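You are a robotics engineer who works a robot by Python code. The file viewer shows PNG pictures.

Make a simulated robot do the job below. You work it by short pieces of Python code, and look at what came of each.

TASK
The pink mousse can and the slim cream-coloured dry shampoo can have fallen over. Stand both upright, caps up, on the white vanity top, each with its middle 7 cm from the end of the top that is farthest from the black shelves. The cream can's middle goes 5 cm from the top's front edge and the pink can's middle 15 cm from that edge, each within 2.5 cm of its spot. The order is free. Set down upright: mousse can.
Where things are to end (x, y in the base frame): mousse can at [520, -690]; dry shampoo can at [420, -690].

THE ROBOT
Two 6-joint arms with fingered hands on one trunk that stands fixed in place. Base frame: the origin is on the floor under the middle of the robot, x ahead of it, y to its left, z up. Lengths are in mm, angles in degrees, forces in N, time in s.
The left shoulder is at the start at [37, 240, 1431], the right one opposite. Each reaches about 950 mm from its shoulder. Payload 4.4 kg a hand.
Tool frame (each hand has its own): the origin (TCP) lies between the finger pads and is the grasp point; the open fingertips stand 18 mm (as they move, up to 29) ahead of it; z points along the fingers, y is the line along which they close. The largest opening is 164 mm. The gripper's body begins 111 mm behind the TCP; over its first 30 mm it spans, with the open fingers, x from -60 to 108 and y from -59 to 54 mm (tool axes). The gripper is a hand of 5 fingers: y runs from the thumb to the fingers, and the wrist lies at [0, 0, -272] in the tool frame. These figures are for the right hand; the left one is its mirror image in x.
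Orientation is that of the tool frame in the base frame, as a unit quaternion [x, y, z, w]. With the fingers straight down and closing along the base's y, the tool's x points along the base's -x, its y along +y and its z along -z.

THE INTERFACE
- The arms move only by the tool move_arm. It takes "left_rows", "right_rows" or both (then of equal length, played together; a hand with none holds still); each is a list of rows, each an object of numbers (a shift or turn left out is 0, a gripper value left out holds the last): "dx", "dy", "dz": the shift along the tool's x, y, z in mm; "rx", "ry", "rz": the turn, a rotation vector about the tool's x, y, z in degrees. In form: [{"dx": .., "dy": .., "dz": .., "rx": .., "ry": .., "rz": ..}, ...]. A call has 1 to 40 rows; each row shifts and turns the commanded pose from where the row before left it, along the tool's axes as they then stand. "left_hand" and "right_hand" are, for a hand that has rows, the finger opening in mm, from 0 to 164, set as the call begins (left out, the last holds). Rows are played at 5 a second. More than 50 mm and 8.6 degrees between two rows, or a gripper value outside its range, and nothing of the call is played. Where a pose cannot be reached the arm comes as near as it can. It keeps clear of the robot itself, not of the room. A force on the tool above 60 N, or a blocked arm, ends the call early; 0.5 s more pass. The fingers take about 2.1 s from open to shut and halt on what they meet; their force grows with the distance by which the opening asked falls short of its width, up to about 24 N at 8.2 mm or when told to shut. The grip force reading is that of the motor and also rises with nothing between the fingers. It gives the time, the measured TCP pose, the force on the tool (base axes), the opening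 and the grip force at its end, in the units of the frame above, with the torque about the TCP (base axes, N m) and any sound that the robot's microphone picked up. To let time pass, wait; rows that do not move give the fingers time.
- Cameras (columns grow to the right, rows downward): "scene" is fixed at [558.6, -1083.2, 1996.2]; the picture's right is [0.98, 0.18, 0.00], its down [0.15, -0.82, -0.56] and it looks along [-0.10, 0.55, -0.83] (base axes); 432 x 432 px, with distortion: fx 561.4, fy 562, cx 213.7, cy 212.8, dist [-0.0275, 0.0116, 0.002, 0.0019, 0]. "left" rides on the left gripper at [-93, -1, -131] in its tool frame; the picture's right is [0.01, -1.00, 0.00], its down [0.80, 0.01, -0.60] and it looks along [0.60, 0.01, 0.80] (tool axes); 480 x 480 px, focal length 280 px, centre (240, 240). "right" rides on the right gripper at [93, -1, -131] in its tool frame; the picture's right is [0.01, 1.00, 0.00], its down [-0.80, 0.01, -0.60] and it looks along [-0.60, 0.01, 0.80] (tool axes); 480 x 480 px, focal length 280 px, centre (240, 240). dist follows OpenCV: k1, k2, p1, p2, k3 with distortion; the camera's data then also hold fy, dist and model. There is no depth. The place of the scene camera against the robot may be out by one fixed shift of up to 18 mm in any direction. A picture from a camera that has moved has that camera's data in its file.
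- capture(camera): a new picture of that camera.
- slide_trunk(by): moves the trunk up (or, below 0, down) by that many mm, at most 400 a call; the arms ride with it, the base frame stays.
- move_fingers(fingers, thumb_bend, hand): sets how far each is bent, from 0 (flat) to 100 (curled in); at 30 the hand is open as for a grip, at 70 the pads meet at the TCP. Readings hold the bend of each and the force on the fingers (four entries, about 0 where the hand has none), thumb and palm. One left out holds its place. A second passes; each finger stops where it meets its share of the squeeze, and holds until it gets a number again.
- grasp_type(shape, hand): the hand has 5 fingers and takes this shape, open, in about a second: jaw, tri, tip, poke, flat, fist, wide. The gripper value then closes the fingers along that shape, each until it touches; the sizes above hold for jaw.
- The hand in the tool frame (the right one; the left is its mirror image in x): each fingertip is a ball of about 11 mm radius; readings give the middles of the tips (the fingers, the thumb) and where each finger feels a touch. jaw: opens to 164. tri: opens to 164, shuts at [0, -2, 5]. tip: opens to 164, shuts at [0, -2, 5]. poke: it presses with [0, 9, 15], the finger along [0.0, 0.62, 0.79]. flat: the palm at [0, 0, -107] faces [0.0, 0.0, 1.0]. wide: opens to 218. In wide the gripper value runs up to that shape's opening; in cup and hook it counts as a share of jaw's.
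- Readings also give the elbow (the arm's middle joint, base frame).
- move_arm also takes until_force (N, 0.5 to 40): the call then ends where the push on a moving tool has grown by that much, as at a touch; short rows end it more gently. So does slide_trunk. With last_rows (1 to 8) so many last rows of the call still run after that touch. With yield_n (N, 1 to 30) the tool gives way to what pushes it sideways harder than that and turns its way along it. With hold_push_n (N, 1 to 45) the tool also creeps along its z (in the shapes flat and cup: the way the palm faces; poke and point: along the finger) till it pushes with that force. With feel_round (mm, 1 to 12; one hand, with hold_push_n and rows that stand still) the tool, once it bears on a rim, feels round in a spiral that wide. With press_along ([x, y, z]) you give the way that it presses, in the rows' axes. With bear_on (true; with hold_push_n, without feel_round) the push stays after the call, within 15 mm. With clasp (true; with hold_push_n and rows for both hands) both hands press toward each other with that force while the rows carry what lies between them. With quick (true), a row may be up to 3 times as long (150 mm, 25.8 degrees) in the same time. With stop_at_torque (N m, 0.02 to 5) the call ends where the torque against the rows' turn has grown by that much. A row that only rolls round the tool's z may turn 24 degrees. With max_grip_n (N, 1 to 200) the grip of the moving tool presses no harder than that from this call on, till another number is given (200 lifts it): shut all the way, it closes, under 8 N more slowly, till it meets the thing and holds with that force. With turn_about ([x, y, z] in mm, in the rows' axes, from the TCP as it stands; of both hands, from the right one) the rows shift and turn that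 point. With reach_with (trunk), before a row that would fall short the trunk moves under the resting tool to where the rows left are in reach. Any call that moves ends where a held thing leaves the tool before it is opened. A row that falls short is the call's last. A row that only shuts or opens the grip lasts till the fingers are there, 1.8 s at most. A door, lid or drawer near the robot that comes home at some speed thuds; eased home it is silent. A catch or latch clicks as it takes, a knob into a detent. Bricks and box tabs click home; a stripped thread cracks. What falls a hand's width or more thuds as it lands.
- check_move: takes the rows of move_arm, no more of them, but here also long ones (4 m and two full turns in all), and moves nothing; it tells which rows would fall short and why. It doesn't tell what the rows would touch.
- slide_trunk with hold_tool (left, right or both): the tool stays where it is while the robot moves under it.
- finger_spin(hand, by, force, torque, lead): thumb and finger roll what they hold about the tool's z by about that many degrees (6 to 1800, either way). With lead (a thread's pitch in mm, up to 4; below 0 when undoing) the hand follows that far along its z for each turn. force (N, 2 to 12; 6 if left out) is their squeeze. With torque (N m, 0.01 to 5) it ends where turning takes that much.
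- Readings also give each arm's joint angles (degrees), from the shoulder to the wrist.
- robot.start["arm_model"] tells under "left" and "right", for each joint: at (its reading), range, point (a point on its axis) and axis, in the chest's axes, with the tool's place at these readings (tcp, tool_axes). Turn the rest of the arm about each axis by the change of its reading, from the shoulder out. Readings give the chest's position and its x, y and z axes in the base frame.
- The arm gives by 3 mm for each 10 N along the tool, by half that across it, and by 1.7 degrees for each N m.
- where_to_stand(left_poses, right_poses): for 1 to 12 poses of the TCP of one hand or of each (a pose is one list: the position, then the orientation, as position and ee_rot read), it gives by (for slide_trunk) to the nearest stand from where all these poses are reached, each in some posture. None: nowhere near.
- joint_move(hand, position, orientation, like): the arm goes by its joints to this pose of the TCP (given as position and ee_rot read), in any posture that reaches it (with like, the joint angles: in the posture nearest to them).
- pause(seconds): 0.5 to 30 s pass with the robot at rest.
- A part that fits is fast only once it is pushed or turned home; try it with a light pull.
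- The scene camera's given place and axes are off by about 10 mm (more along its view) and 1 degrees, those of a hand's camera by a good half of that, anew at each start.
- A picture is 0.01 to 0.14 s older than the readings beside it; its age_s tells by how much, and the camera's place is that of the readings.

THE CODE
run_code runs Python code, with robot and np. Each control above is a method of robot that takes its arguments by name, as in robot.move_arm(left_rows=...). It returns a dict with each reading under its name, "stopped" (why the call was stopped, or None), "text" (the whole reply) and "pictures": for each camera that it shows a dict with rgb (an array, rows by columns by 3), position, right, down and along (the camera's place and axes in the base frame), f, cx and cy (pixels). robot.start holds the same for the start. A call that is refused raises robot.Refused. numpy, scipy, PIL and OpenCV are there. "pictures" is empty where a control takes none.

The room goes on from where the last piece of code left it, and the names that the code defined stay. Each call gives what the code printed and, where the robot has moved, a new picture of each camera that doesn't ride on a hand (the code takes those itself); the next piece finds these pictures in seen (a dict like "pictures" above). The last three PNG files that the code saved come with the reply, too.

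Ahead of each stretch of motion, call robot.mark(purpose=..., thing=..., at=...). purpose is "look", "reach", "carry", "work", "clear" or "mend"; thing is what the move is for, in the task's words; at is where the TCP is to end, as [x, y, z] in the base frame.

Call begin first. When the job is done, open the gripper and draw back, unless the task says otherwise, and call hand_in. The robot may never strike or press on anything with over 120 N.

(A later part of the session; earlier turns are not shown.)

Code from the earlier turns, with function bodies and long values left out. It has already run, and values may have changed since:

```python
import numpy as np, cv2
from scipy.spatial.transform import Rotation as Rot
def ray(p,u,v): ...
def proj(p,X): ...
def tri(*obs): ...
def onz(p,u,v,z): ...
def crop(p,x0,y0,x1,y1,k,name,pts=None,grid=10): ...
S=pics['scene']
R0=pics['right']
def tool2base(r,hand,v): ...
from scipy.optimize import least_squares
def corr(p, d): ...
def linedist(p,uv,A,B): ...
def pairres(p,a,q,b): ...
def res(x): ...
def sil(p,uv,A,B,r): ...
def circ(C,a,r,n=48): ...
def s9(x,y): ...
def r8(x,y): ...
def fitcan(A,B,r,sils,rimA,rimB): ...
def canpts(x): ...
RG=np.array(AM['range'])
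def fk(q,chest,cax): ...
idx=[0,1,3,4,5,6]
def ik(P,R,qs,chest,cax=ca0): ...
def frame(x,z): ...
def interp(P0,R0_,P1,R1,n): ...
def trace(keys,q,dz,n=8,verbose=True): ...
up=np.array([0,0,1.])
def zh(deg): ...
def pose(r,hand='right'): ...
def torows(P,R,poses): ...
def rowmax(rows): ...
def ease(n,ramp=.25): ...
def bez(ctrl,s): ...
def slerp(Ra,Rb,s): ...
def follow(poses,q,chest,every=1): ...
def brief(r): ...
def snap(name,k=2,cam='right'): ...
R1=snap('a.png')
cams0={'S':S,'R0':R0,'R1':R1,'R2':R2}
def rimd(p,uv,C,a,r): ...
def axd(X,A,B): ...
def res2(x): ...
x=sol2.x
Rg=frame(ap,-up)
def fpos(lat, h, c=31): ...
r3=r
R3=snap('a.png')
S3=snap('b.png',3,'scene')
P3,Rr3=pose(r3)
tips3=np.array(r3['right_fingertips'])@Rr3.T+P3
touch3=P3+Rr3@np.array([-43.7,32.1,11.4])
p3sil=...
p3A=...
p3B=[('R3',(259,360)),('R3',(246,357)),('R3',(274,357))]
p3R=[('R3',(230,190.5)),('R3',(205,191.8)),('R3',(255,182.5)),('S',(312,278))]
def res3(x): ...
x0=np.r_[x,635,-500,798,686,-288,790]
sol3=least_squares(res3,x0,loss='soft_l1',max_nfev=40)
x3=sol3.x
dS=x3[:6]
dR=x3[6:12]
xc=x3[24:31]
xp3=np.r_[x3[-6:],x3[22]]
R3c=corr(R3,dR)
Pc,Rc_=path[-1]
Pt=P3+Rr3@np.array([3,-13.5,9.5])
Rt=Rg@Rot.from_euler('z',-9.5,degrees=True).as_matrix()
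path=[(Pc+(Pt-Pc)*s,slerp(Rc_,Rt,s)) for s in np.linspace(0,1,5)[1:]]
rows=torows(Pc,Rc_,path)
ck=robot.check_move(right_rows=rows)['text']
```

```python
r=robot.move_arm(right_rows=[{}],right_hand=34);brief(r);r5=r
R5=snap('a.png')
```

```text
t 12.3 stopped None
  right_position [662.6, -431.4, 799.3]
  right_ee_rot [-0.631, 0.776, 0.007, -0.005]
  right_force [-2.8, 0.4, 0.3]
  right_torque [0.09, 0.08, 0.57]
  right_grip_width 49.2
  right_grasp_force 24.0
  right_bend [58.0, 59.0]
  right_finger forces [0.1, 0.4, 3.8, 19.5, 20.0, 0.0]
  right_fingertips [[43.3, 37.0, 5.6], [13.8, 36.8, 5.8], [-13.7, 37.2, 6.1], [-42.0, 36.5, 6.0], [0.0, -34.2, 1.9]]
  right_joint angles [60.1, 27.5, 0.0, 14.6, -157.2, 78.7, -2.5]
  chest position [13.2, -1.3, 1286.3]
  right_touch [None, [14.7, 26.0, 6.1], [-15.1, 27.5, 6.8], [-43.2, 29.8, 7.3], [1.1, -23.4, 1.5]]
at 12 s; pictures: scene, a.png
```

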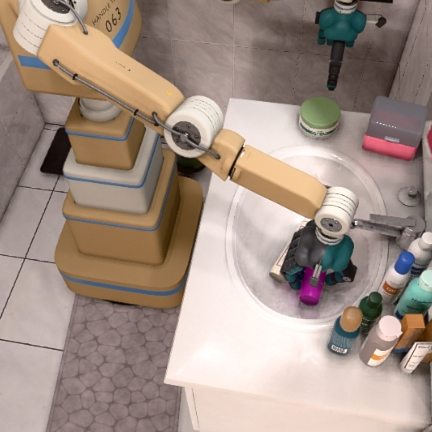

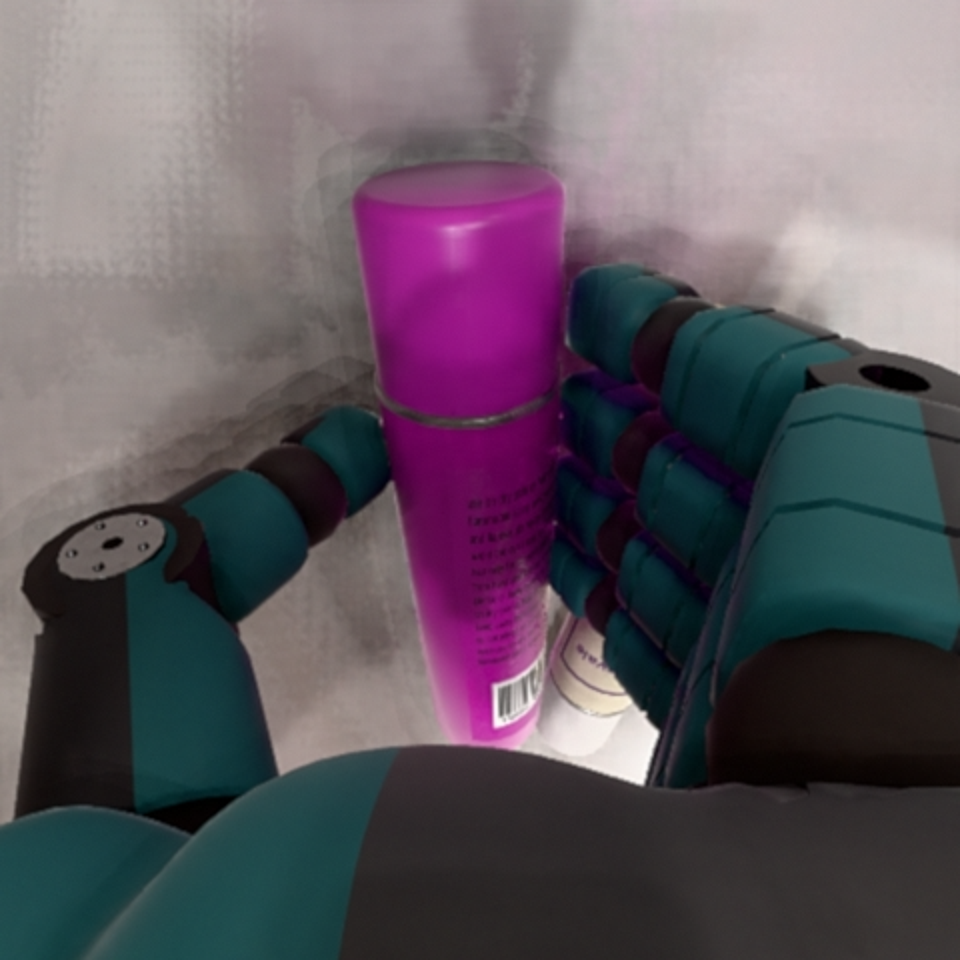

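```python
H=880.
chest=np.array(r5['chest position']);cax=r5['chest axes'];q5_=np.array(r5['right_joint angles']);P5,Rr5=pose(r5)
pf,rf,_=fk(q5_,chest,cax);print('model err',(P5-pf).round(1),np.degrees(Rot.from_matrix(rf.T@Rr5).as_rotvec()).round(2))
print('green',tri((corr(S,dS),1127/3,890/3),(corr(R0,dR),451/2,718/2)),'blue',onz(corr(S,dS),1218/3,770/3,1070),'white base',onz(corr(R1,dR),35,140,H),onz(corr(R1,dR),45,203,H),onz(corr(R1,dR),10,30,H))
# obstacles as capsules
OBS={'spout':([726,-358,930],[850,-358,950],14),'lever':([752,-375,985],[850,-365,985],14),'teal':([714,-633,880],[714,-633,1025],24),'green':([768,-578,880],[768,-578,1030],24),'blue':([812,-510,880],[812,-510,1070],30),'pinkb':([790,-660,880],[790,-660,1060],35)}
def segd(P,A,B):
    A=np.array(A,float);B=np.array(B,float);t=np.clip((P-A)@(B-A)/((B-A)@(B-A)),0,1);return np.linalg.norm(P-(A+t[:,None]*(B-A)),axis=1)
def ground(P):
    rho2=((P[:,0]-628)/165)**2+((P[:,1]+360)/228)**2
    g=np.where(rho2<1,745+(H+5-745)*(0.5*rho2+0.5*(1-np.sqrt(np.clip(1-rho2,0,1)))),H+np.where(rho2<1.25,5,0))
    on=(P[:,0]>365)&(P[:,1]>-765)&(P[:,1]<50)
    return np.where(on,g,0)
def handpts(op):
    t=op/2+22;pts=[]
    for xx in (-56,0,56): pts+=[[xx,t,10],[xx,t-11,18],[xx,103,-55],[xx,55,-125]]
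    for xx in (-15,15): pts+=[[xx,-t,8],[xx,-t+11,15],[xx,-108,-50]]
    for xx in (-62,62): pts+=[[xx,-45,-115],[xx,-45,-170],[xx,50,-170]]
    pts+=[[108,-15,-125],[108,15,-125],[108,0,-145]]
    for a in np.linspace(0,2*np.pi,8,endpoint=False): pts+=[[60*np.cos(a),60*np.sin(a),-272]]
    return np.array(pts,float)
def cyl(x0,x1,r,y=0,z=5):
    return np.array([[xx,y+r*np.cos(a),z+r*np.sin(a)] for xx in np.linspace(x0,x1,8) for a in np.linspace(0,2*np.pi,12,endpoint=False)])
def clear(P,R,pts):
    W=P+pts@R.T;d={k:(segd(W,A,B)-rr).min() for k,(A,B,rr) in OBS.items()};k=min(d,key=d.get)
    return 'ground %.0f %s %.0f xmax %.0f'%((W[:,2]-ground(W)).min(),k,d[k],W[:,0].max())
pinkpts=np.vstack([handpts(50),cyl(-145,75,25)])
Pl=np.array([622,-432,905.]);Rl=Rt@Rot.from_euler('y',0,degrees=True).as_matrix()
ql,e=ik(Pl,Rl,q5_,chest,cax);print(ql.round(),e)
for hd in (-10,-18):
    Rp=frame(up,zh(hd));Pp=np.array([523,-690,H+145+35])-5*zh(hd)
    qb,e=ik(Pp,Rp,[-20,60,0,95,-90,-25,-110],chest,cax);print(hd,qb.round(),e)
    for s in np.linspace(0,1,11):
        q=ql+(qb-ql)*s;P,R,pts=fk(q,chest,cax);print('  ',P.round(),q.round(),'tilt %.0f'%np.degrees(np.arccos(np.clip(R[2,0],-1,1))),clear(P,R,pinkpts))
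```

```text
model err [ 5.5 -2.1 -5.7] [-0.4  -0.05 -0.02]
green (array([ 757.2, -579.3, 1018.2]), [1.8, 1.8]) blue [ 801.6 -512.  1070. ] white base [ 817.7 -495.1  880. ] [ 860.5 -437.   880. ] [ 770.4 -569.   880. ]
[  46.   33.    0.   58. -151.  106.    9.] 5.835135029561763e-13
-10 [-25.  75.   0.  91. -96. -25. -98.] 2.7936048247883897e-12
   [ 622. -432.  905.] [  46.   33.    0.   58. -151.  106.    9.] tilt 90 ground 83 spout 53 xmax 731
   [ 636. -475.  877.] [  39.   37.    0.   62. -145.   93.   -2.] tilt 91 ground 21 blue 51 xmax 734
   [ 644. -517.  863.] [  31.   42.    0.   65. -140.   80.  -12.] tilt 88 ground -49 teal 36 xmax 728
   [ 645. -557.  862.] [  24.   46.    0.   68. -134.   67.  -23.] tilt 81 ground -45 teal 6 xmax 713
   [ 641. -592.  873.] [  17.   50.    0.   72. -129.   54.  -34.] tilt 72 ground -46 teal 7 xmax 690
   [ 631. -622.  893.] [  10.   54.    0.   75. -123.   41.  -44.] tilt 61 ground -53 teal 21 xmax 683
   [ 615. -645.  921.] [   3.   58.    0.   78. -118.   28.  -55.] tilt 49 ground -59 teal 42 xmax 667
   [ 596. -663.  954.] [  -4.   62.    0.   81. -112.   15.  -66.] tilt 37 ground -63 teal 66 xmax 645
   [ 573. -675.  989.] [ -11.   66.    0.   85. -107.    1.  -76.] tilt 24 ground -34 teal 92 xmax 616
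   [ 547. -683. 1025.] [ -18.   70.    0.   88. -101.  -12.  -87.] tilt 12 ground -2 teal 121 xmax 583
   [ 518. -689. 1060.] [-25.  75.   0.  91. -96. -25. -98.] tilt 0 ground 35 teal 150 xmax 548
-18 [ -24.   73.    0.   97.  -67.  -28. -128.] 4.562497407120399e-13
   [ 622. -432.  905.] [  46.   33.    0.   58. -151.  106.    9.] tilt 90 ground 83 spout 53 xmax 731
   [ 641. -457.  881.] [  39.   37.    0.   62. -142.   93.   -5.] tilt 93 ground 38 blue 52 xmax 738
   [ 655. -481.  873.] [  32.   41.    0.   66. -134.   79.  -18.] tilt 91 ground 2 blue 52 xmax 736
   [ 662. -505.  879.] [  25.   45.    0.   70. -126.   66.  -32.] tilt 84 ground -26 green 30 xmax 720
   [ 661. -528.  897.] [  18.   49.    0.   74. -117.   52.  -46.] tilt 73 ground -16 teal 14 xmax 720
   [ 653. -550.  923.] [  11.   53.    0.   78. -109.   39.  -59.] tilt 61 ground -26 teal -1 xmax 713
   [ 638. -574.  954.] [   4.   57.    0.   82. -101.   26.  -73.] tilt 48 ground -3 teal 1 xmax 693
   [ 617. -599.  986.] [ -3.  61.   0.  86. -92.  12. -87.] tilt 35 ground 20 teal 27 xmax 665
   [ 590. -626. 1016.] [ -10.   65.    0.   90.  -84.   -1. -101.] tilt 22 ground -13 teal 69 xmax 629
   [ 557. -656. 1042.] [ -17.   69.    0.   94.  -76.  -15. -114.] tilt 11 ground 14 teal 106 xmax 589
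   [ 518. -688. 1060.] [ -24.   73.    0.   97.  -67.  -28. -128.] tilt 0 ground 35 teal 149 xmax 547
at 12 s; pictures: none, as the robot has not moved
```

```python
robot.mark(purpose='carry',thing='pink mousse can',at=[520,-690,1025])
Pc,Rc_=Pt,Rt
Pl=np.array([612,-440,925.]);Rl=Rt@Rot.from_euler('y',-12,degrees=True).as_matrix();print(Rl.round(2))
path=[(bez([Pc,Pc+[-6,0,70],Pl],s),slerp(Rc_,Rl,s**2)) for s in ease(9,.4)]
follow(path,q5_,chest)
for P,R in path: print(clear(P,R,pinkpts))
rows=torows(Pc,Rc_,path);print(rowmax(rows));ck=robot.check_move(right_rows=rows)['text'];print(ck)
```

```text
[[-0.21 -0.98  0.05]
 [-0.95  0.22  0.2 ]
 [-0.21  0.   -0.98]]
0 [ 664. -432.  806.] [  62.   27.    0.   10. -158.   76.   -3.] 2.6
1 [ 662. -432.  819.] [  58.   28.    0.   19. -157.   82.   -1.] 0.0
2 [ 658. -432.  837.] [  54.   29.    0.   30. -155.   88.    1.] 0.0
3 [ 652. -433.  857.] [  51.   31.    0.   38. -153.   93.    3.] 0.0
4 [ 644. -434.  876.] [  49.   33.    0.   44. -149.   97.    4.] 0.0
5 [ 634. -436.  894.] [  47.   35.    0.   50. -144.  101.    5.] 0.0
6 [ 624. -438.  910.] [  45.   37.    0.   54. -139.  103.    7.] 0.0
7 [ 616. -439.  921.] [  44.   39.    0.   57. -135.  104.    8.] 0.0
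8 [ 612. -440.  925.] [  43.   40.    0.   58. -133.  105.    8.] 0.0
ground -16 spout 11 xmax 772
ground -3 spout 11 xmax 770
ground 15 spout 22 xmax 766
ground 34 lever 32 xmax 760
ground 51 lever 42 xmax 752
ground 66 spout 42 xmax 741
ground 77 spout 45 xmax 731
ground 84 spout 52 xmax 722
ground 86 spout 56 xmax 718
(np.float64(20.89115056890072), np.float64(2.6044985079673446))
every row is in reach
right fingertips at the last pose, as now bent (base frame): [[565.0, -472.0, 911.0], [571.0, -444.0, 917.0], [577.0, -417.0, 923.0], [583.0, -390.0, 929.0], [643.0, -447.0, 924.0]]
at 12 s; pictures: scene
```

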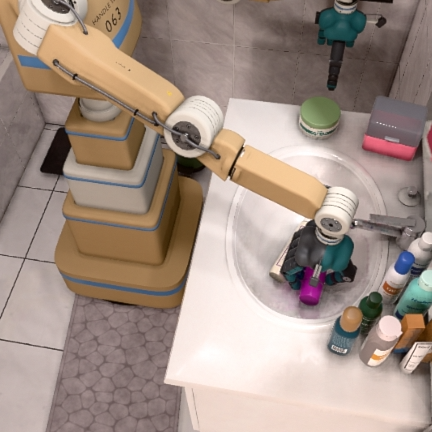

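```python
Pl=np.array([608,-445,930.]);Rl=Rt@Rot.from_euler('y',14,degrees=True).as_matrix();print(Rl.round(2))
path=[(bez([Pc,Pc+[-8,0,70],Pl],s),slerp(Rc_,Rl,s**3)) for s in ease(9,.4)]
follow(path,q5_,chest)
cl=[clear(P,R,pinkpts) for P,R in path];print('\n'.join(cl))
rows=torows(Pc,Rc_,path);print(rowmax(rows));ck=robot.check_move(right_rows=rows)['text'];print(ck)
if 'every row is in reach' in ck and min(float(c.split()[3]) for c in cl)>=9:
    r=robot.move_arm(right_rows=rows);brief(r);r6=r
    R6=snap('a.png');S6=snap('b.png',3,'scene')
```

```text
[[-0.21 -0.98 -0.05]
 [-0.95  0.22 -0.24]
 [ 0.24  0.   -0.97]]
0 [ 663. -432.  806.] [  62.   27.    0.   10. -158.   76.   -3.] 2.5
1 [ 661. -432.  819.] [  58.   28.    0.   20. -157.   82.   -0.] 0.0
2 [ 657. -433.  837.] [  54.   29.    0.   32. -156.   89.    2.] 0.0
3 [ 650. -434.  858.] [  51.   30.    0.   40. -156.   94.    4.] 0.0
4 [ 642. -436.  878.] [  49.   30.    0.   47. -157.  100.    6.] 0.0
5 [ 631. -439.  897.] [  47.   30.    0.   54. -159.  105.    7.] 0.0
6 [ 620. -442.  914.] [  46.   30.    0.   60. -162.  109.    8.] 0.0
7 [ 612. -444.  925.] [  45.   30.    0.   64. -164.  112.    9.] 6.2
8 [ 608. -445.  930.] [  44.   31.    0.   66. -164.  114.    9.] 12.0
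ground -16 spout 11 xmax 772
ground -3 spout 11 xmax 770
ground 17 spout 20 xmax 766
ground 38 lever 32 xmax 759
ground 58 lever 38 xmax 751
ground 78 lever 50 xmax 741
ground 95 spout 55 xmax 731
ground 106 spout 60 xmax 723
ground 111 lever 62 xmax 719
(np.float64(22.15285125054597), np.float64(3.6451117068518077))
right hand would fall short: row 9 (row 9: joint 4, 5 at its end (1 is at the shoulder); short by 4.0 mm and 3.0 degrees; another posture of the arm reaches the last pose; with reach_with the robot looks for a place from which the rows are in reach)
right fingertips at the last pose, as now bent (base frame): [[560.0, -479.0, 936.0], [567.0, -452.0, 929.0], [572.0, -425.0, 922.0], [579.0, -398.0, 915.0], [639.0, -453.0, 929.0]]
at 12 s; pictures: scene
```

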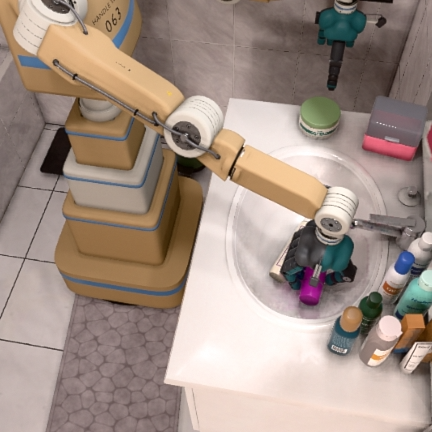

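```python
from scipy.interpolate import CubicSpline
from scipy.special import comb
def bezq(C,s):
    n=len(C)-1;s=np.atleast_1d(s)[:,None];return sum(comb(n,i)*s**i*(1-s)**(n-i)*C[i] for i in range(n+1))
def plan(qa,qb,pts,chest,cax,obs,mg=(40,55),fade=(.15,.1),nc=3,N=21,init=None,wz=.15,xmax=735):
    ss=np.linspace(0,1,N)
    def full(x):
        C=np.zeros((nc+2,7));C[0]=qa;C[-1]=qb;C[1:-1][:,idx]=x.reshape(nc,6);return C
    def f(x):
        Q=bezq(full(x),ss);o=[];Ps_=[];Rs_=[]
        for s,q in zip(ss,Q):
            P,R,_=fk(q,chest,cax);Ps_.append(P);Rs_.append(R);W=P+pts@R.T
            w=min(1,s/fade[0] if fade[0] else 1,(1-s)/fade[1] if fade[1] else 1)
            o.append(max(0,mg[0]*w-(W[:,2]-ground(W)).min())*w*1.5)
            for A,B,rr in obs.values(): o.append(max(0,mg[1]*w-(segd(W,A,B)-rr).min())*w*1.5)
            o.append(max(0,W[:,0].max()-xmax-60*(1-w))*.5)
            o+=list(np.maximum(0,np.maximum(RG[idx,0]+5-q[idx],q[idx]-RG[idx,1]+5))*5*w)
        Ps_=np.array(Ps_);Rs_=np.array(Rs_)
        o+=list((np.diff(Q,axis=0)[:,idx]*[1.5,1.5,1.5,.7,1,.7]).ravel()*.5)+list(np.diff(Ps_,axis=0).ravel()*wz*3)+list(np.diff(Ps_,2,axis=0).ravel()*.8)+list(np.diff(Rs_,axis=0).ravel()*30)
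        return np.array(o)
    x0=np.array([(qa+(qb-qa)*k/(nc+1))[idx] for k in range(1,nc+1)]).ravel() if init is None else np.array(init)[:,idx].ravel()
    s=least_squares(f,x0,max_nfev=30,diff_step=1e-3,x_scale=10);return full(s.x)
Pl=np.array([632,-436,915.]);Rl=Rot.from_euler('y',-12,degrees=True).as_matrix()@Rt
ql,e=ik(Pl,Rl,q5_,chest,cax);print(ql.round(),e,Rl.round(2))
Rp=frame(up,zh(-12));Pp=np.array([523,-690,H+145+35])-5*zh(-12)
qb,e=ik(Pp,Rp,[-20,60,0,95,-90,-25,-110],chest,cax);print(qb.round(),e)
import time;t=time.time()
C=plan(ql,qb,pinkpts,chest,cax,OBS,fade=(0,.1));print(time.time()-t)
for q in bezq(C,np.linspace(0,1,17)):
    P,R,pts=fk(q,chest,cax);print('  ',P.round(),q.round(),'tilt %.0f'%np.degrees(np.arccos(np.clip(R[2,0],-1,1))),clear(P,R,pinkpts),'elb',pts[3].round())
```

```text
[  37.   36.    0.   73. -145.   99.   14.] 1.9213315071801671e-13 [[-0.21 -0.95  0.21]
 [-0.98  0.22  0.  ]
 [-0.05 -0.2  -0.98]]
[ -25.   74.    0.   93.  -88.  -25. -106.] 9.974616808753563e-12
9.737518072128296
   [ 632. -436.  915.] [  37.   36.    0.   73. -145.   99.   14.] tilt 93 ground 90 spout 39 xmax 728 elb [ 261. -424. 1087.]
   [ 624. -452.  926.] [  32.   41.    0.   79. -138.   94.    7.] tilt 93 ground 82 spout 58 xmax 713 elb [ 230. -454. 1085.]
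   [ 616. -468.  935.] [  27.   47.    0.   84. -131.   88.    1.] tilt 92 ground 59 spout 77 xmax 697 elb [ 197. -483. 1089.]
   [ 608. -485.  945.] [  21.   52.    0.   88. -126.   80.   -4.] tilt 90 ground 59 teal 79 xmax 681 elb [ 164. -509. 1098.]
   [ 601. -501.  954.] [  16.   57.    0.   91. -120.   72.   -9.] tilt 87 ground 56 teal 71 xmax 665 elb [ 133. -531. 1112.]
   [ 596. -517.  965.] [  11.   62.    0.   93. -116.   62.  -13.] tilt 83 ground 50 teal 63 xmax 648 elb [ 104. -549. 1130.]
   [ 591. -533.  977.] [   6.   66.    0.   95. -112.   53.  -18.] tilt 79 ground 58 teal 58 xmax 641 elb [  78. -563. 1150.]
   [ 587. -549.  990.] [   0.   71.    0.   96. -108.   43.  -22.] tilt 75 ground 59 teal 55 xmax 639 elb [  56. -574. 1171.]
   [ 583. -564. 1003.] [  -4.   74.    0.   96. -104.   33.  -27.] tilt 70 ground 61 teal 55 xmax 636 elb [  38. -581. 1191.]
   [ 579. -580. 1016.] [  -9.   78.    0.   96. -101.   23.  -32.] tilt 64 ground 65 teal 61 xmax 631 elb [  24. -586. 1210.]
   [ 574. -595. 1029.] [-13.  80.   0.  96. -98.  14. -39.] tilt 58 ground 70 teal 73 xmax 625 elb [  13. -589. 1225.]
   [ 569. -611. 1041.] [-17.  82.   0.  96. -96.   6. -46.] tilt 51 ground 72 teal 87 xmax 617 elb [   3. -591. 1236.]
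   [ 562. -626. 1051.] [-20.  83.   0.  96. -93.  -2. -55.] tilt 43 ground 43 teal 100 xmax 607 elb [  -5. -591. 1242.]
   [ 553. -643. 1059.] [-23.  82.   0.  95. -91.  -9. -65.] tilt 34 ground 38 teal 111 xmax 594 elb [ -13. -590. 1242.]
   [ 542. -659. 1063.] [-24.  81.   0.  95. -90. -15. -76.] tilt 24 ground 40 teal 122 xmax 579 elb [ -21. -588. 1236.]
   [ 530. -675. 1064.] [-25.  78.   0.  94. -89. -21. -90.] tilt 12 ground 37 teal 135 xmax 563 elb [ -31. -585. 1222.]
   [ 518. -689. 1060.] [ -25.   74.    0.   93.  -88.  -25. -106.] tilt 0 ground 35 teal 150 xmax 547 elb [ -39. -578. 1200.]
at 12 s; pictures: none, as the robot has not moved
```

```python
Pl=np.array([628,-438,917.])
path=[(bez([Pc,Pc+[-12,0,70],Pl],s),slerp(Rc_,Rl,s**1.5)) for s in ease(9,.4)]
cl=[clear(P,R,pinkpts) for P,R in path];print('\n'.join(cl))
rows=torows(Pc,Rc_,path);print(rowmax(rows));ck=robot.check_move(right_rows=rows)['text'];print(ck)
if 'every row is in reach' in ck and min(float(c.split()[3]) for c in cl)>=9:
    r=robot.move_arm(right_rows=rows);brief(r);r6=r
    R6=snap('a.png');S6=snap('b.png',3,'scene')
```

```text
ground -16 spout 12 xmax 772
ground -3 spout 11 xmax 769
ground 16 spout 22 xmax 764
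ground 34 lever 37 xmax 757
ground 51 lever 46 xmax 750
ground 67 spout 41 xmax 741
ground 79 spout 41 xmax 733
ground 87 spout 41 xmax 727
ground 90 spout 41 xmax 724
(np.float64(19.570064848988643), np.float64(2.2197744228873595))
every row is in reach
right fingertips at the last pose, as now bent (base frame): [[583.0, -472.0, 903.0], [589.0, -444.0, 904.0], [595.0, -416.0, 905.0], [601.0, -388.0, 907.0], [659.0, -445.0, 923.0]]
t 14.6 stopped None
  right_position [624.6, -436.7, 916.0]
  right_ee_rot [-0.621, 0.777, -0.066, 0.078]
  right_force [0.1, 0.7, -2.8]
  right_torque [-0.09, 0.05, 0.01]
  right_grip_width 47.7
  right_grasp_force 23.2
  right_bend [58.0, 59.0]
  right_finger forces [0.5, 6.0, 6.2, 6.3, 18.7, 0.1]
  right_fingertips [[42.8, 35.5, 5.9], [13.7, 34.8, 6.2], [-13.5, 35.0, 5.9], [-42.7, 35.0, 5.3], [0.0, -34.2, 1.9]]
  right_joint angles [35.4, 37.2, 0.0, 77.8, -144.5, 101.2, 15.5]
  chest position [13.0, -2.1, 1286.6]
  right_touch [[41.4, 25.4, 5.5], [14.3, 26.0, 6.8], [-13.8, 26.0, 7.1], [-43.2, 25.9, 7.0], [-0.4, -24.3, 3.4]]
at 15 s; pictures: scene, a.png, b.png
```

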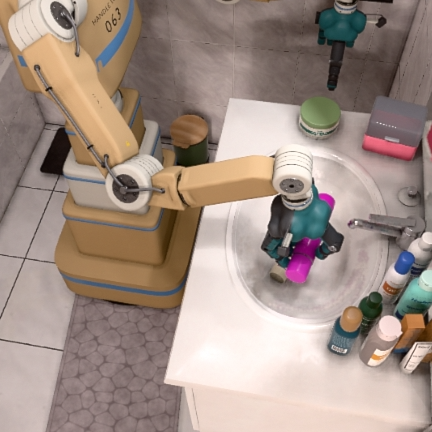

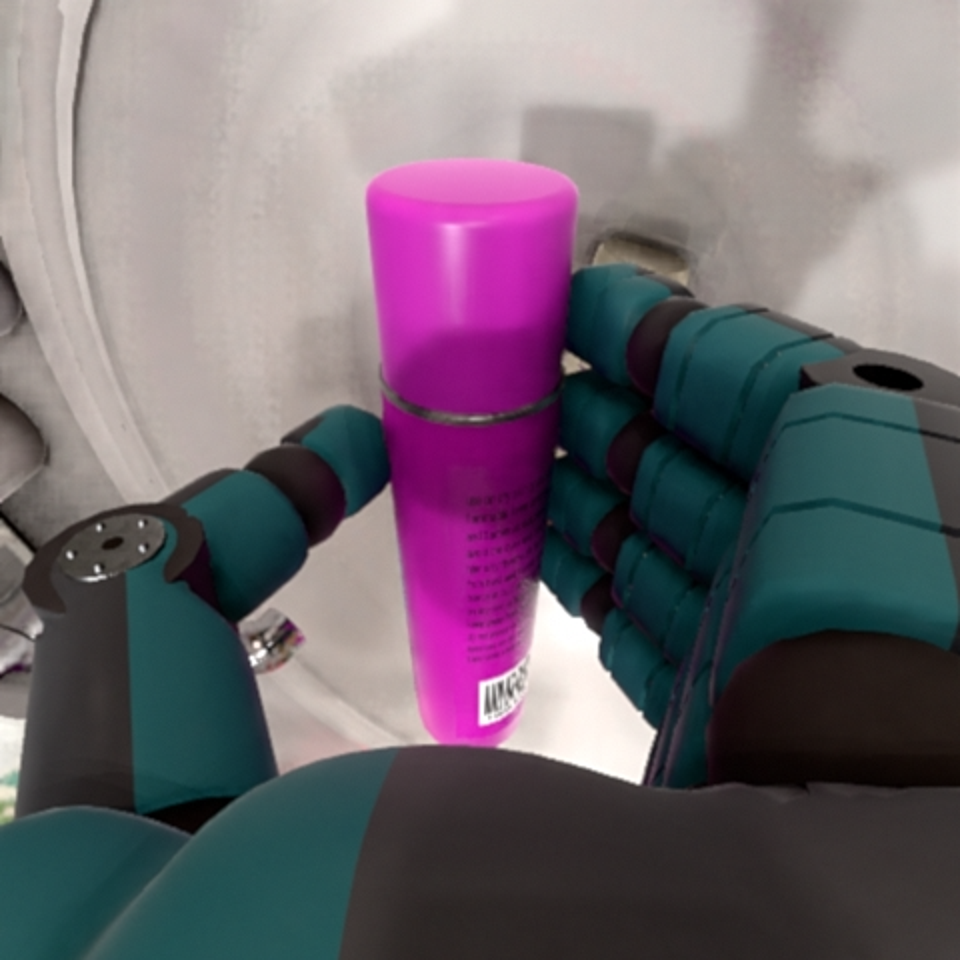

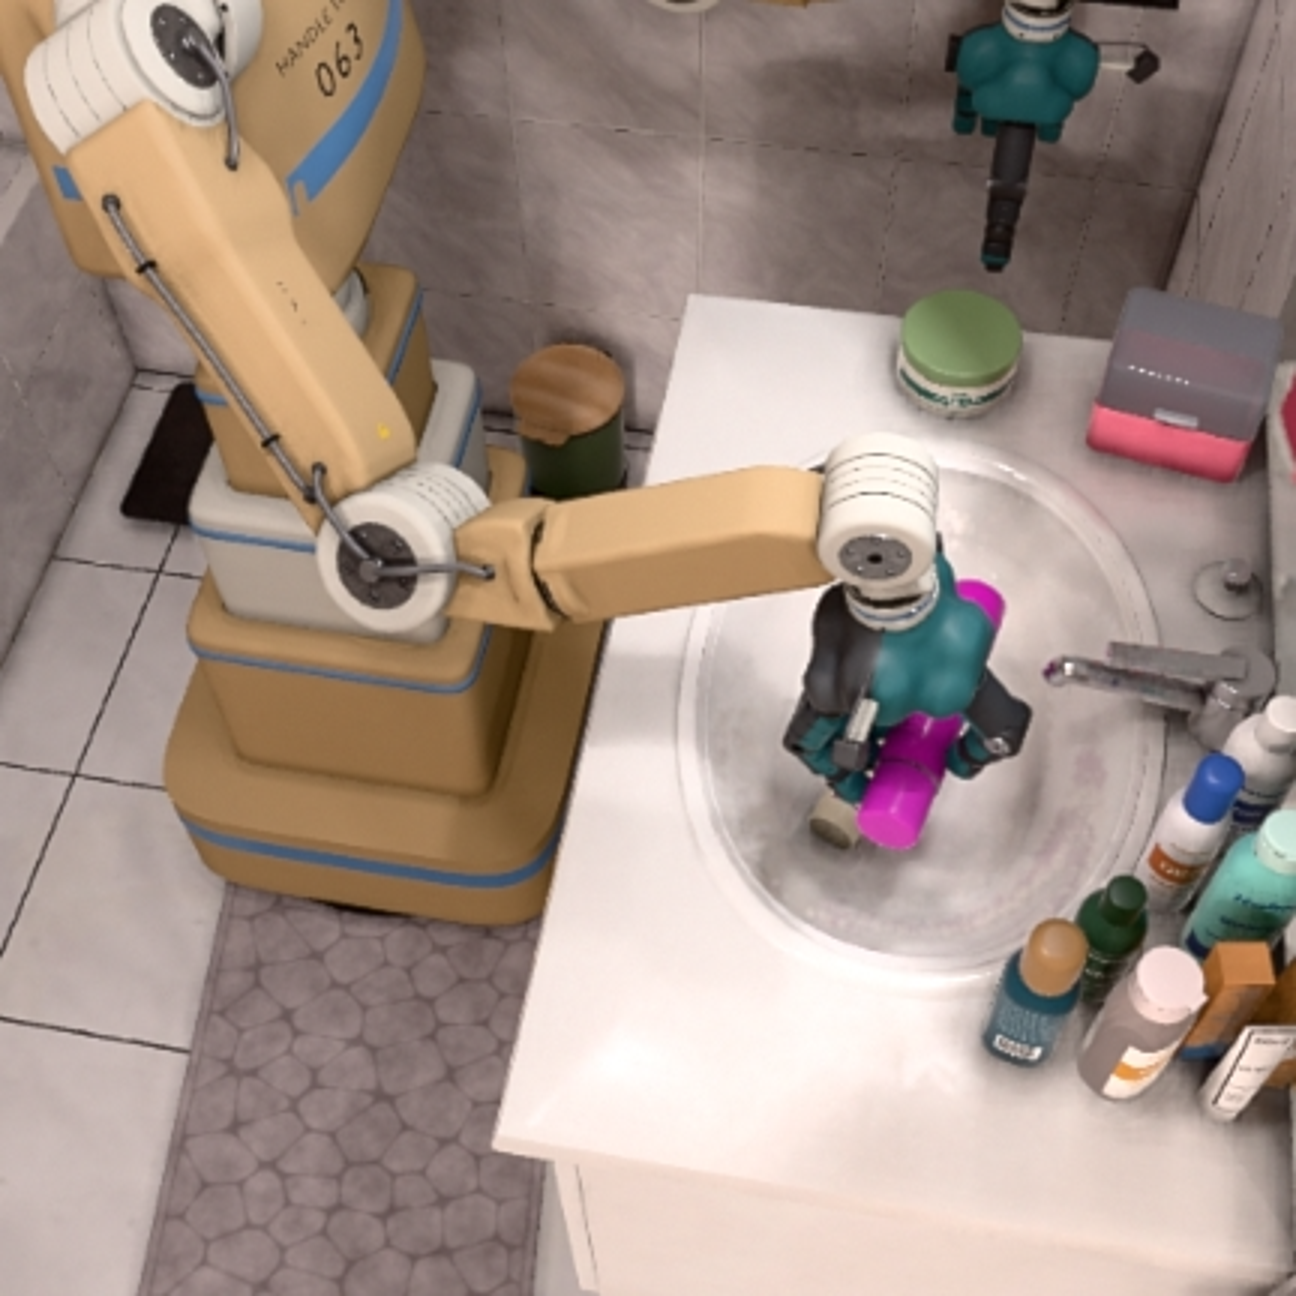

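```python
def edges_pink(p,vs,uc):
    im=p['rgb'].astype(float);m=(im[...,0]-im[...,1])/(im[...,0]+im[...,1]+20);out=[]
    for v in vs:
        row=m[v-1:v+2].mean(0);th=0.25
        for sg in (-1,1):
            u=uc
            while row[u+sg]>th:u+=sg
            out.append((u+.5+sg*(row[u]-th)/(row[u]-row[u+sg]),v+.5))
    return out
ed=edges_pink(R6,[105,115,125,150,170,250,265,280,300,315],232);print(np.round(ed,1).tolist())
def toolcam(p,r,d):
    q=corr(p,d);P,R=pose(r);q['position']=R.T@(q['position']-P)
    for k in ('right','down','along'):q[k]=R.T@q[k]
    return q
for d in (dR,dR*[1,.5,1,1,1,1],np.zeros(6)):
    ct=toolcam(R6,r6,d)
    def f(x):
        A=np.array([x[0],x[1],x[2]]);B=np.array([x[0]-217,x[3],x[4]]);a=(B-A)/np.linalg.norm(B-A);rr=x[5]
        mid=A+(B-A)*(0-A[0])/(B[0]-A[0])
        return [sil(ct,uv,A,B,rr)/.5 for uv in ed]+[rimd(ct,uv,A,a,rr-2)/1 for uv in [(236,79),(236,102)]]+[rimd(ct,(236,210),A+a*x[6],a,rr+.3)]+[(mid[2]-5)/2]
    s=least_squares(f,[70,0,5,0,5,24,46],loss='soft_l1');print(s.x.round(1),s.fun.round(1),ct['position'].round(1))
crop(R6,160,60,320,390,3,'a.png',ed)
```

```text
[[183.8, 105.5], [287.8, 105.5], [229.3, 115.5], [286.7, 115.5], [185.9, 125.5], [285.9, 125.5], [188.4, 150.5], [284.6, 150.5], [190.5, 170.5], [283.5, 170.5], [197.1, 250.5], [272.6, 250.5], [198.8, 265.5], [272.3, 265.5], [201.1, 280.5], [270.0, 280.5], [203.7, 300.5], [261.2, 300.5], [205.5, 315.5], [260.4, 315.5]]
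[ 73.6  -0.7 -11.2  -1.8   1.3  22.   44.3] [  0.1  -1.4 -37.6  -1.3   0.1  -1.    0.1   0.7  -0.1   2.    1.5   1.7
   1.3   3.7   0.3   3.3  -0.5  -5.1  -0.9  -3.9  -0.   -0.   -0.   -6. ] [  92.6   -0.9 -139.7]
[ 76.3  -0.7 -11.5  -1.9   1.2  21.6  43.5] [  0.1  -1.4 -37.   -1.3   0.1  -0.9   0.1   0.7  -0.1   2.    1.5   1.7
   1.3   3.6   0.3   3.3  -0.5  -4.9  -0.9  -3.7  -0.   -0.    0.   -6. ] [  95.    -0.9 -137.9]
[ 75.9  -1.9 -11.   -4.1   1.7  20.6  41.5] [  0.1  -1.3 -35.3  -1.3   0.1  -0.9   0.1   0.7  -0.1   1.9   1.5   1.7
   1.2   3.5   0.3   3.2  -0.4  -4.6  -0.9  -3.4  -0.   -0.   -0.   -5.8] [  93.9   -1.  -131.5]
at 15 s; pictures: a.png
```

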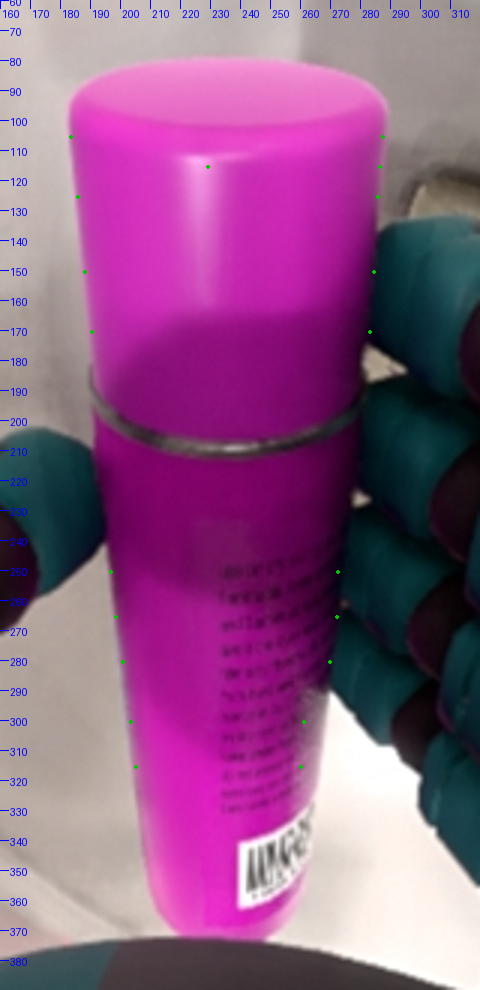

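```python
ed=[(183.5,105.5),(185.7,125.5),(188.2,150.5),(190.3,170.5),(196.8,250.5),(198.5,265.5),(200.8,280.5),(203.3,300.5),(205.2,315.5),(209,350),(288.6,105.5),(286.8,125.5),(268,300),(265.8,322)]
st6=toolcam(S6,r6,dS)
crop(S6,275,185,350,295,9,'a.png')
for d in (dR,dR*[1,.5,1,1,1,1]):
  for rr in (23.4,24.5):
    ct=toolcam(R6,r6,d)
    def f(x):
        A=np.array([x[0],x[1],x[2]]);B=np.array([x[0]-217,x[3],x[4]]);a=(B-A)/np.linalg.norm(B-A)
        return [sil(ct,uv,A,B,rr)/.4 for uv in ed]+[rimd(ct,uv,A,a,rr-2)/1.5 for uv in [(236,79),(236,102)]]+[rimd(ct,(236,210),A+a*x[5],a,rr+.3)]
    s=least_squares(f,[70,0,5,0,5,46]);print(rr,s.x.round(1),s.fun.round(1))
    A=s.x[:3];B=np.array([A[0]-217,s.x[3],s.x[4]])
    if rr==24.5 and d is dR: crop(S6,275,185,350,295,9,'a.png',proj(st6,canpts(np.r_[A,B,rr])))
```

```text
23.4 [72.3 -1.  -3.9  0.1  0.1 46.3] [-0.8 -0.9 -0.8 -0.8  1.9  1.8  0.7  0.1 -0.5 -0.9 -0.7 -0.3  0.2  0.6
  1.5  1.2  0. ]
24.5 [71.3 -1.   2.6  0.1  6.4 48.5] [-0.8 -0.9 -0.8 -0.8  2.   1.9  0.7  0.1 -0.6 -1.  -0.7 -0.3  0.1  0.6
  1.5  1.2 -0. ]
23.4 [74.7 -1.1 -2.1  0.1  1.9 46.3] [-0.8 -0.9 -0.8 -0.8  1.9  1.8  0.7  0.1 -0.5 -0.9 -0.7 -0.3  0.2  0.6
  1.5  1.2  0. ]
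24.5 [73.7 -1.1  4.4  0.1  8.2 48.5] [-0.8 -0.9 -0.8 -0.8  2.   1.9  0.7  0.1 -0.6 -1.  -0.7 -0.3  0.1  0.6
  1.5  1.2  0. ]
at 15 s; pictures: a.png
```

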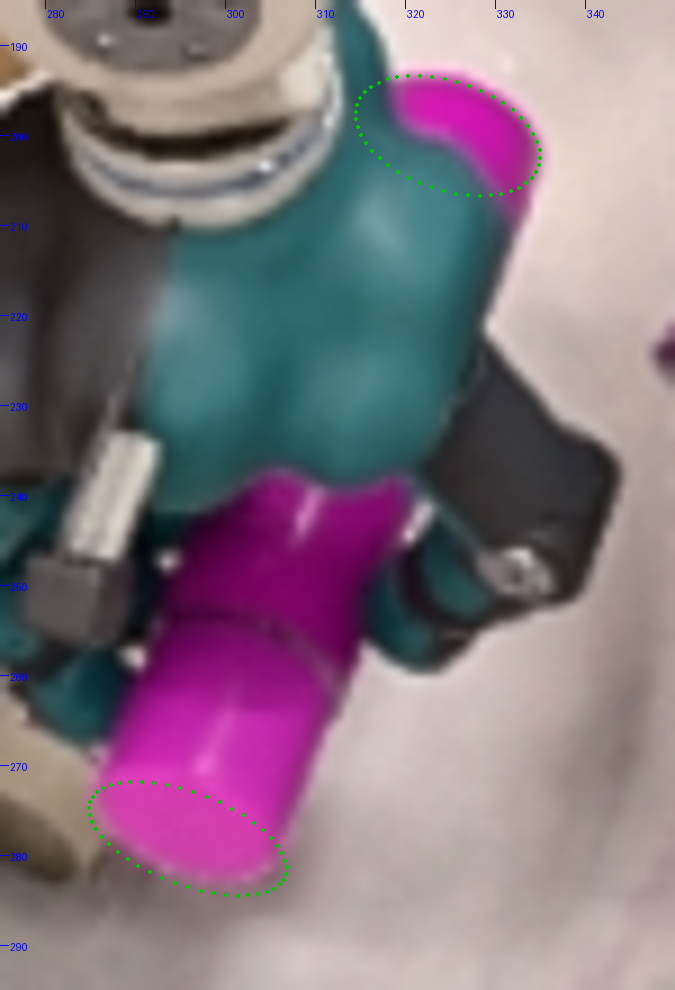

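```python
Pc,Rc_=Pl,Rl
chest=np.array(r6['chest position']);cax=r6['chest axes'];q6_=np.array(r6['right_joint angles'])
pf,rf,_=fk(q6_,chest,cax);print('cmd-fk',(Pc-pf).round(1),np.degrees(Rot.from_matrix(rf.T@Rc_).as_rotvec()).round(2),'meas-fk',(pose(r6)[0]-pf).round(1),np.degrees(Rot.from_matrix(rf.T@pose(r6)[1]).as_rotvec()).round(2))
def align(a,b):
    a=a/np.linalg.norm(a);b=b/np.linalg.norm(b);v=np.cross(a,b);s=np.linalg.norm(v)
    return np.eye(3) if s<1e-9 else Rot.from_rotvec(v/s*np.arctan2(s,a@b)).as_matrix()
axp=np.array([219,-1,-3.]);botp=np.array([-146,0,6.5])
Rp=frame(up,zh(-12))@align(axp,np.array([1.,0,0]))
spotp=np.array([523,-689,H])
Pp=spotp+[0,0,35]-Rp@botp;print(Pp,Rp@axp)
qa,e=ik(Pc,Rc_,q6_,chest,cax);qb,e2=ik(Pp,Rp,[-20,60,0,95,-90,-25,-110],chest,cax);print(qa.round(),qb.round(),e,e2)
C=plan(qa,qb,pinkpts,chest,cax,OBS,mg=(48,58),fade=(0,.15),init=C[1:-1])
def timed(C,chest,cax,vmax=32,wmax=6.5,ramp=.22,jmax=8):
    ss=np.linspace(0,1,201);Q=bezq(C,ss);F=[fk(q,chest,cax) for q in Q]
    d=[max(np.linalg.norm(b[0]-a[0])/vmax,np.degrees(Rot.from_matrix(a[1].T@b[1]).magnitude())/wmax,np.abs(qb_-qa_).max()/jmax) for a,b,qa_,qb_ in zip(F[:-1],F[1:],Q[:-1],Q[1:])]
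    cs=np.r_[0,np.cumsum(d)];n=int(np.ceil(cs[-1]/(1-.73*ramp)))
    Q=bezq(C,np.interp(ease(n,ramp)*cs[-1],cs,ss));return Q,[fk(q,chest,cax)[:2] for q in Q]
Q,path=timed(C,chest,cax);path=[(P,Rot.from_matrix(R).as_matrix()) for P,R in path];path[-1]=(Pp,Rp)
for q,(P,R) in zip(Q,path):print('  ',P.round(),q.round(),'tilt %.0f'%np.degrees(np.arccos(np.clip(R[2,0],-1,1))),clear(P,R,pinkpts))
rows=torows(Pc,Rc_,path);print(len(rows),rowmax(rows));print(robot.check_move(right_rows=rows)['text'])
```

```text
cmd-fk [ 8.8 -4.6 -6. ] [-0.2  -0.37  0.08] meas-fk [ 5.4 -3.3 -7. ] [-0.39  0.01  0.09]
[ 518.46009273 -688.71671007 1061.07381349] [  0.          -0.         219.02282986]
[  37.   37.    0.   74. -145.  100.   14.] [ -26.   75.    0.   94.  -85.  -25. -107.] 4.0321227915390026e-13 2.9706537753521303e-13
   [ 627. -440.  918.] [  36.   37.    0.   75. -144.   99.   13.] tilt 93 ground 90 spout 43 xmax 722
   [ 625. -443.  921.] [  35.   39.    0.   77. -142.   98.   12.] tilt 93 ground 90 spout 48 xmax 719
   [ 622. -449.  925.] [  33.   41.    0.   79. -139.   96.    9.] tilt 93 ground 85 spout 56 xmax 713
   [ 618. -458.  930.] [  30.   44.    0.   82. -135.   93.    6.] tilt 93 ground 60 spout 66 xmax 704
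   [ 612. -468.  936.] [  26.   47.    0.   85. -131.   88.    2.] tilt 93 ground 60 spout 79 xmax 694
   [ 607. -480.  943.] [  22.   51.    0.   88. -126.   82.   -2.] tilt 91 ground 60 teal 84 xmax 682
   [ 601. -493.  950.] [  18.   55.    0.   90. -122.   76.   -6.] tilt 89 ground 58 teal 77 xmax 669
   [ 596. -507.  958.] [  13.   59.    0.   92. -118.   68.  -10.] tilt 86 ground 55 teal 70 xmax 656
   [ 592. -520.  966.] [   9.   63.    0.   94. -114.   60.  -14.] tilt 83 ground 51 teal 65 xmax 643
   [ 588. -532.  975.] [   5.   67.    0.   95. -111.   53.  -17.] tilt 80 ground 57 teal 61 xmax 638
   [ 585. -544.  985.] [   1.   70.    0.   96. -108.   45.  -20.] tilt 77 ground 57 teal 58 xmax 637
   [ 582. -555.  995.] [  -3.   73.    0.   96. -105.   37.  -24.] tilt 73 ground 59 teal 57 xmax 635
   [ 580. -567. 1006.] [  -6.   76.    0.   96. -103.   29.  -28.] tilt 70 ground 61 teal 58 xmax 632
   [ 577. -580. 1018.] [ -10.   78.    0.   96. -100.   22.  -32.] tilt 65 ground 65 teal 64 xmax 628
   [ 573. -592. 1029.] [-13.  80.   0.  96. -97.  14. -37.] tilt 60 ground 69 teal 74 xmax 623
   [ 569. -606. 1040.] [-17.  82.   0.  96. -95.   7. -43.] tilt 55 ground 75 teal 86 xmax 617
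   [ 564. -619. 1050.] [-19.  83.   0.  96. -92.   0. -49.] tilt 49 ground 67 teal 97 xmax 609
   [ 558. -631. 1057.] [-22.  83.   0.  96. -91.  -5. -56.] tilt 43 ground 49 teal 105 xmax 601
   [ 552. -642. 1062.] [-23.  83.   0.  96. -89. -10. -63.] tilt 37 ground 45 teal 112 xmax 593
   [ 546. -653. 1065.] [-24.  82.   0.  95. -88. -14. -70.] tilt 31 ground 45 teal 118 xmax 584
   [ 540. -662. 1067.] [-25.  81.   0.  95. -87. -17. -77.] tilt 25 ground 44 teal 124 xmax 575
   [ 534. -670. 1067.] [-26.  80.   0.  95. -86. -20. -85.] tilt 19 ground 41 teal 131 xmax 567
   [ 529. -677. 1066.] [-26.  79.   0.  94. -86. -21. -92.] tilt 13 ground 39 teal 136 xmax 561
   [ 525. -682. 1065.] [-26.  77.   0.  94. -86. -23. -98.] tilt 8 ground 37 teal 141 xmax 555
   [ 521. -686. 1063.] [ -26.   76.    0.   94.  -86.  -24. -103.] tilt 4 ground 36 teal 146 xmax 552
   [ 519. -688. 1062.] [ -26.   76.    0.   94.  -85.  -25. -106.] tilt 2 ground 36 teal 149 xmax 550
   [ 518. -689. 1061.] [ -26.   75.    0.   94.  -85.  -25. -107.] tilt 1 ground 36 teal 150 xmax 549
27 (np.float64(17.982220731864615), np.float64(6.24242722483993))
right hand would fall short: row 17, 18, 19, 20, 21, 22, 23, 24, 25 (row 17: the arm can't take that pose from this posture; short by 5.0 mm and 2.0 degrees; another posture of the arm reaches the last pose; with reach_with the robot looks for a place from which the rows are in reach)
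right fingertips at the last pose, as now bent (base frame): [[516.0, -724.0, 1105.0], [515.0, -724.0, 1076.0], [515.0, -724.0, 1048.0], [515.0, -724.0, 1019.0], [525.0, -656.0, 1062.0]]
at 15 s; pictures: scene
```

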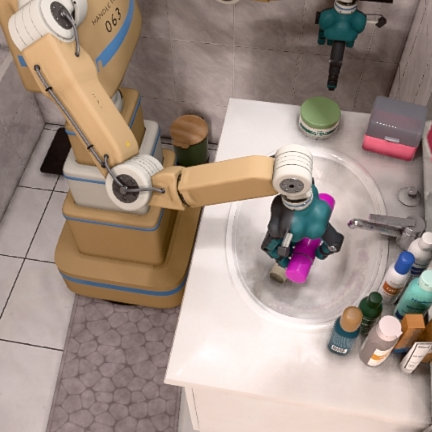

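```python
def timed2(C,chest,cax,gap=4.0,**kw):
    # as timed, but no row lands nearer than gap to the straight wrist
    vmax,wmax,jmax,ramp=kw.get('vmax',34),kw.get('wmax',7.),kw.get('jmax',9),kw.get('ramp',.2)
    ss=np.linspace(0,1,201);Q=bezq(C,ss);F=[fk(q,chest,cax) for q in Q]
    d=[max(np.linalg.norm(b[0]-a[0])/vmax,np.degrees(Rot.from_matrix(a[1].T@b[1]).magnitude())/wmax,np.abs(qb_-qa_).max()/jmax) for a,b,qa_,qb_ in zip(F[:-1],F[1:],Q[:-1],Q[1:])]
    cs=np.r_[0,np.cumsum(d)];n=int(np.ceil(cs[-1]/(1-.73*ramp)));u=ease(n,ramp)*cs[-1]
    k=np.where(np.diff(np.sign(Q[:,5]))!=0)[0]
    sx=None
    if len(k):
        k=k[0];sx=ss[k];ux=cs[k]+(cs[k+1]-cs[k])*Q[k,5]/(Q[k,5]-Q[k+1,5]);mids=(u[1:]+u[:-1])/2;j=np.argmin(abs(mids-ux))
        u=np.interp(u,[0,mids[j],cs[-1]],[0,ux,cs[-1]])
    s=np.interp(u,cs,ss);Q=bezq(C,s);return s,Q,sx
def mkpath(s,Q,sx,off,Pend,Rend,drot=np.zeros(3)):
    out=[]
    for si,q in zip(s,Q):
        P,R,_=fk(q,chest,cax);w=np.interp(si,[0,sx*.8,sx+(1-sx)*.35,1],[0,1,1,0])
        out.append((P+w*np.array(off),Rot.from_rotvec(np.radians(drot)*w).as_matrix()@Rot.from_matrix(R).as_matrix()))
    out[-1]=(Pend,Rend);return out
s_,Q,sx=timed2(C,chest,cax);print(Q[:,5].round(1),sx)
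for off in ([8,-4,-6],[6,-3,-4],[0,0,0],[6,0,-6],[6,-8,-6],[6,4,-6],[6,-12,-6]):
    path=mkpath(s_,Q,sx,off,Pp,Rp);rows=torows(Pc,Rc_,path);print(off,np.round(rowmax(rows),1),robot.check_move(right_rows=rows)['text'].split('\n')[0][:170])
```

```text
[ 99.   97.4  94.7  90.5  84.9  78.1  70.2  61.7  53.2  44.7  36.2  27.7
  19.3  10.9   3.3  -3.3  -9.  -13.5 -17.2 -20.  -22.2 -23.6 -24.4 -24.7] 0.715
[8, -4, -6] [19.5  7.2] every row is in reach
[6, -3, -4] [19.5  7.2] every row is in reach
[0, 0, 0] [19.5  7.2] right hand would fall short: row 16, 17, 18, 19, 20, 21, 22 (row 16: the arm can't take that pose from this posture; short by 14.0 mm and 6.0 degrees; another posture of 
[6, 0, -6] [19.5  7.2] every row is in reach
[6, -8, -6] [19.5  7.2] right hand would fall short: row 16 (row 16: the arm can't take that pose from this posture; short by 7.0 mm and 3.0 degrees; another posture of the arm reaches the last 
[6, 4, -6] [19.5  7.2] right hand would fall short: row 16, 17, 18, 19, 20, 21, 22, 23 (row 16: the arm can't take that pose from this posture; short by 8.0 mm and 3.0 degrees; another posture 
[6, -12, -6] [19.5  7.2] right hand would fall short: row 16, 17, 18 (row 16: the arm can't take that pose from this posture; short by 8.0 mm and 3.0 degrees; another posture of the arm reaches t
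at 15 s; pictures: scene
```

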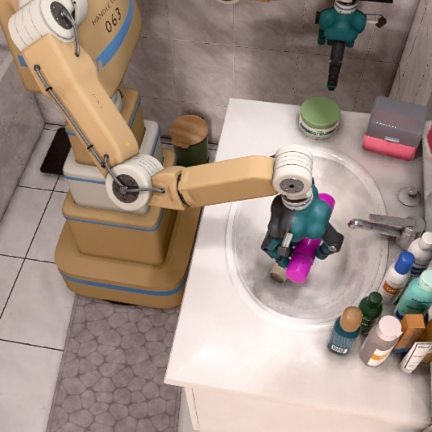

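```python
path=mkpath(s_,Q,sx,[7,-2.5,-5],Pp,Rp);rows=torows(Pc,Rc_,path);ck=robot.check_move(right_rows=rows)['text'];print(ck)
if 'every row is in reach' in ck:
    r=robot.move_arm(right_rows=rows);brief(r);r7=r;print(r['text'][:300]);print(Pp,Rot.from_matrix(Rp).as_quat())
    R7=snap('a.png');S7=snap('b.png',3,'scene')
```

```text
every row is in reach
right fingertips at the last pose, as now bent (base frame): [[516.0, -724.0, 1106.0], [515.0, -724.0, 1077.0], [515.0, -724.0, 1049.0], [515.0, -724.0, 1020.0], [525.0, -656.0, 1063.0]]
t 20.5 stopped None
  right_position [517.6, -689.0, 1063.5]
  right_ee_rot [0.708, -0.074, 0.698, 0.071]
  right_force [0.2, 0.0, -3.3]
  right_torque [-0.02, -0.01, -0.02]
  right_grip_width 45.8
  right_grasp_force 24.2
  right_bend [59.0, 59.0]
  right_finger forces [1.1, 7.1, 5.7, 4.6, 18.4, 0.0]
  right_fingertips [[42.8, 35.5, 5.9], [13.7, 34.8, 6.2], [-13.5, 35.0, 5.9], [-42.7, 35.0, 5.3], [-0.8, -35.3, 2.8]]
  right_joint angles [-28.3, 78.0, 0.0, 96.1, -81.6, -27.6, -108.8]
  chest position [9.5, -3.8, 1285.7]
  right_touch [[42.2, 24.8, 4.4], [14.2, 25.5, 7.2], [-13.8, 25.9, 7.3], [-42.9, 26.7, 7.2], [-0.5, -23.7, 4.2]]
t: 20.5
left_position: [653.6, 242.0, 869.8]
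left_ee_rot: [0.0, 1.0, 0.0, -0.001]
left_force: [-0.5, -0.5, -0.7]
left_torque: [0.03, 0.0, -0.02]
left_grip_width: 163.9
left_grasp_force: 0.1
left_shape: jaw
left_bend: [30.0, 30.0]
left_finger forces: [0.0, 0.0, 0.1, 0.0, 0.0, 0.1]
left_fingertips: [[
[ 518.46009273 -688.71671007 1061.07381349] [ 0.7078624  -0.0760225   0.6985673   0.07179922]
at 21 s; pictures: scene, a.png, b.png
```

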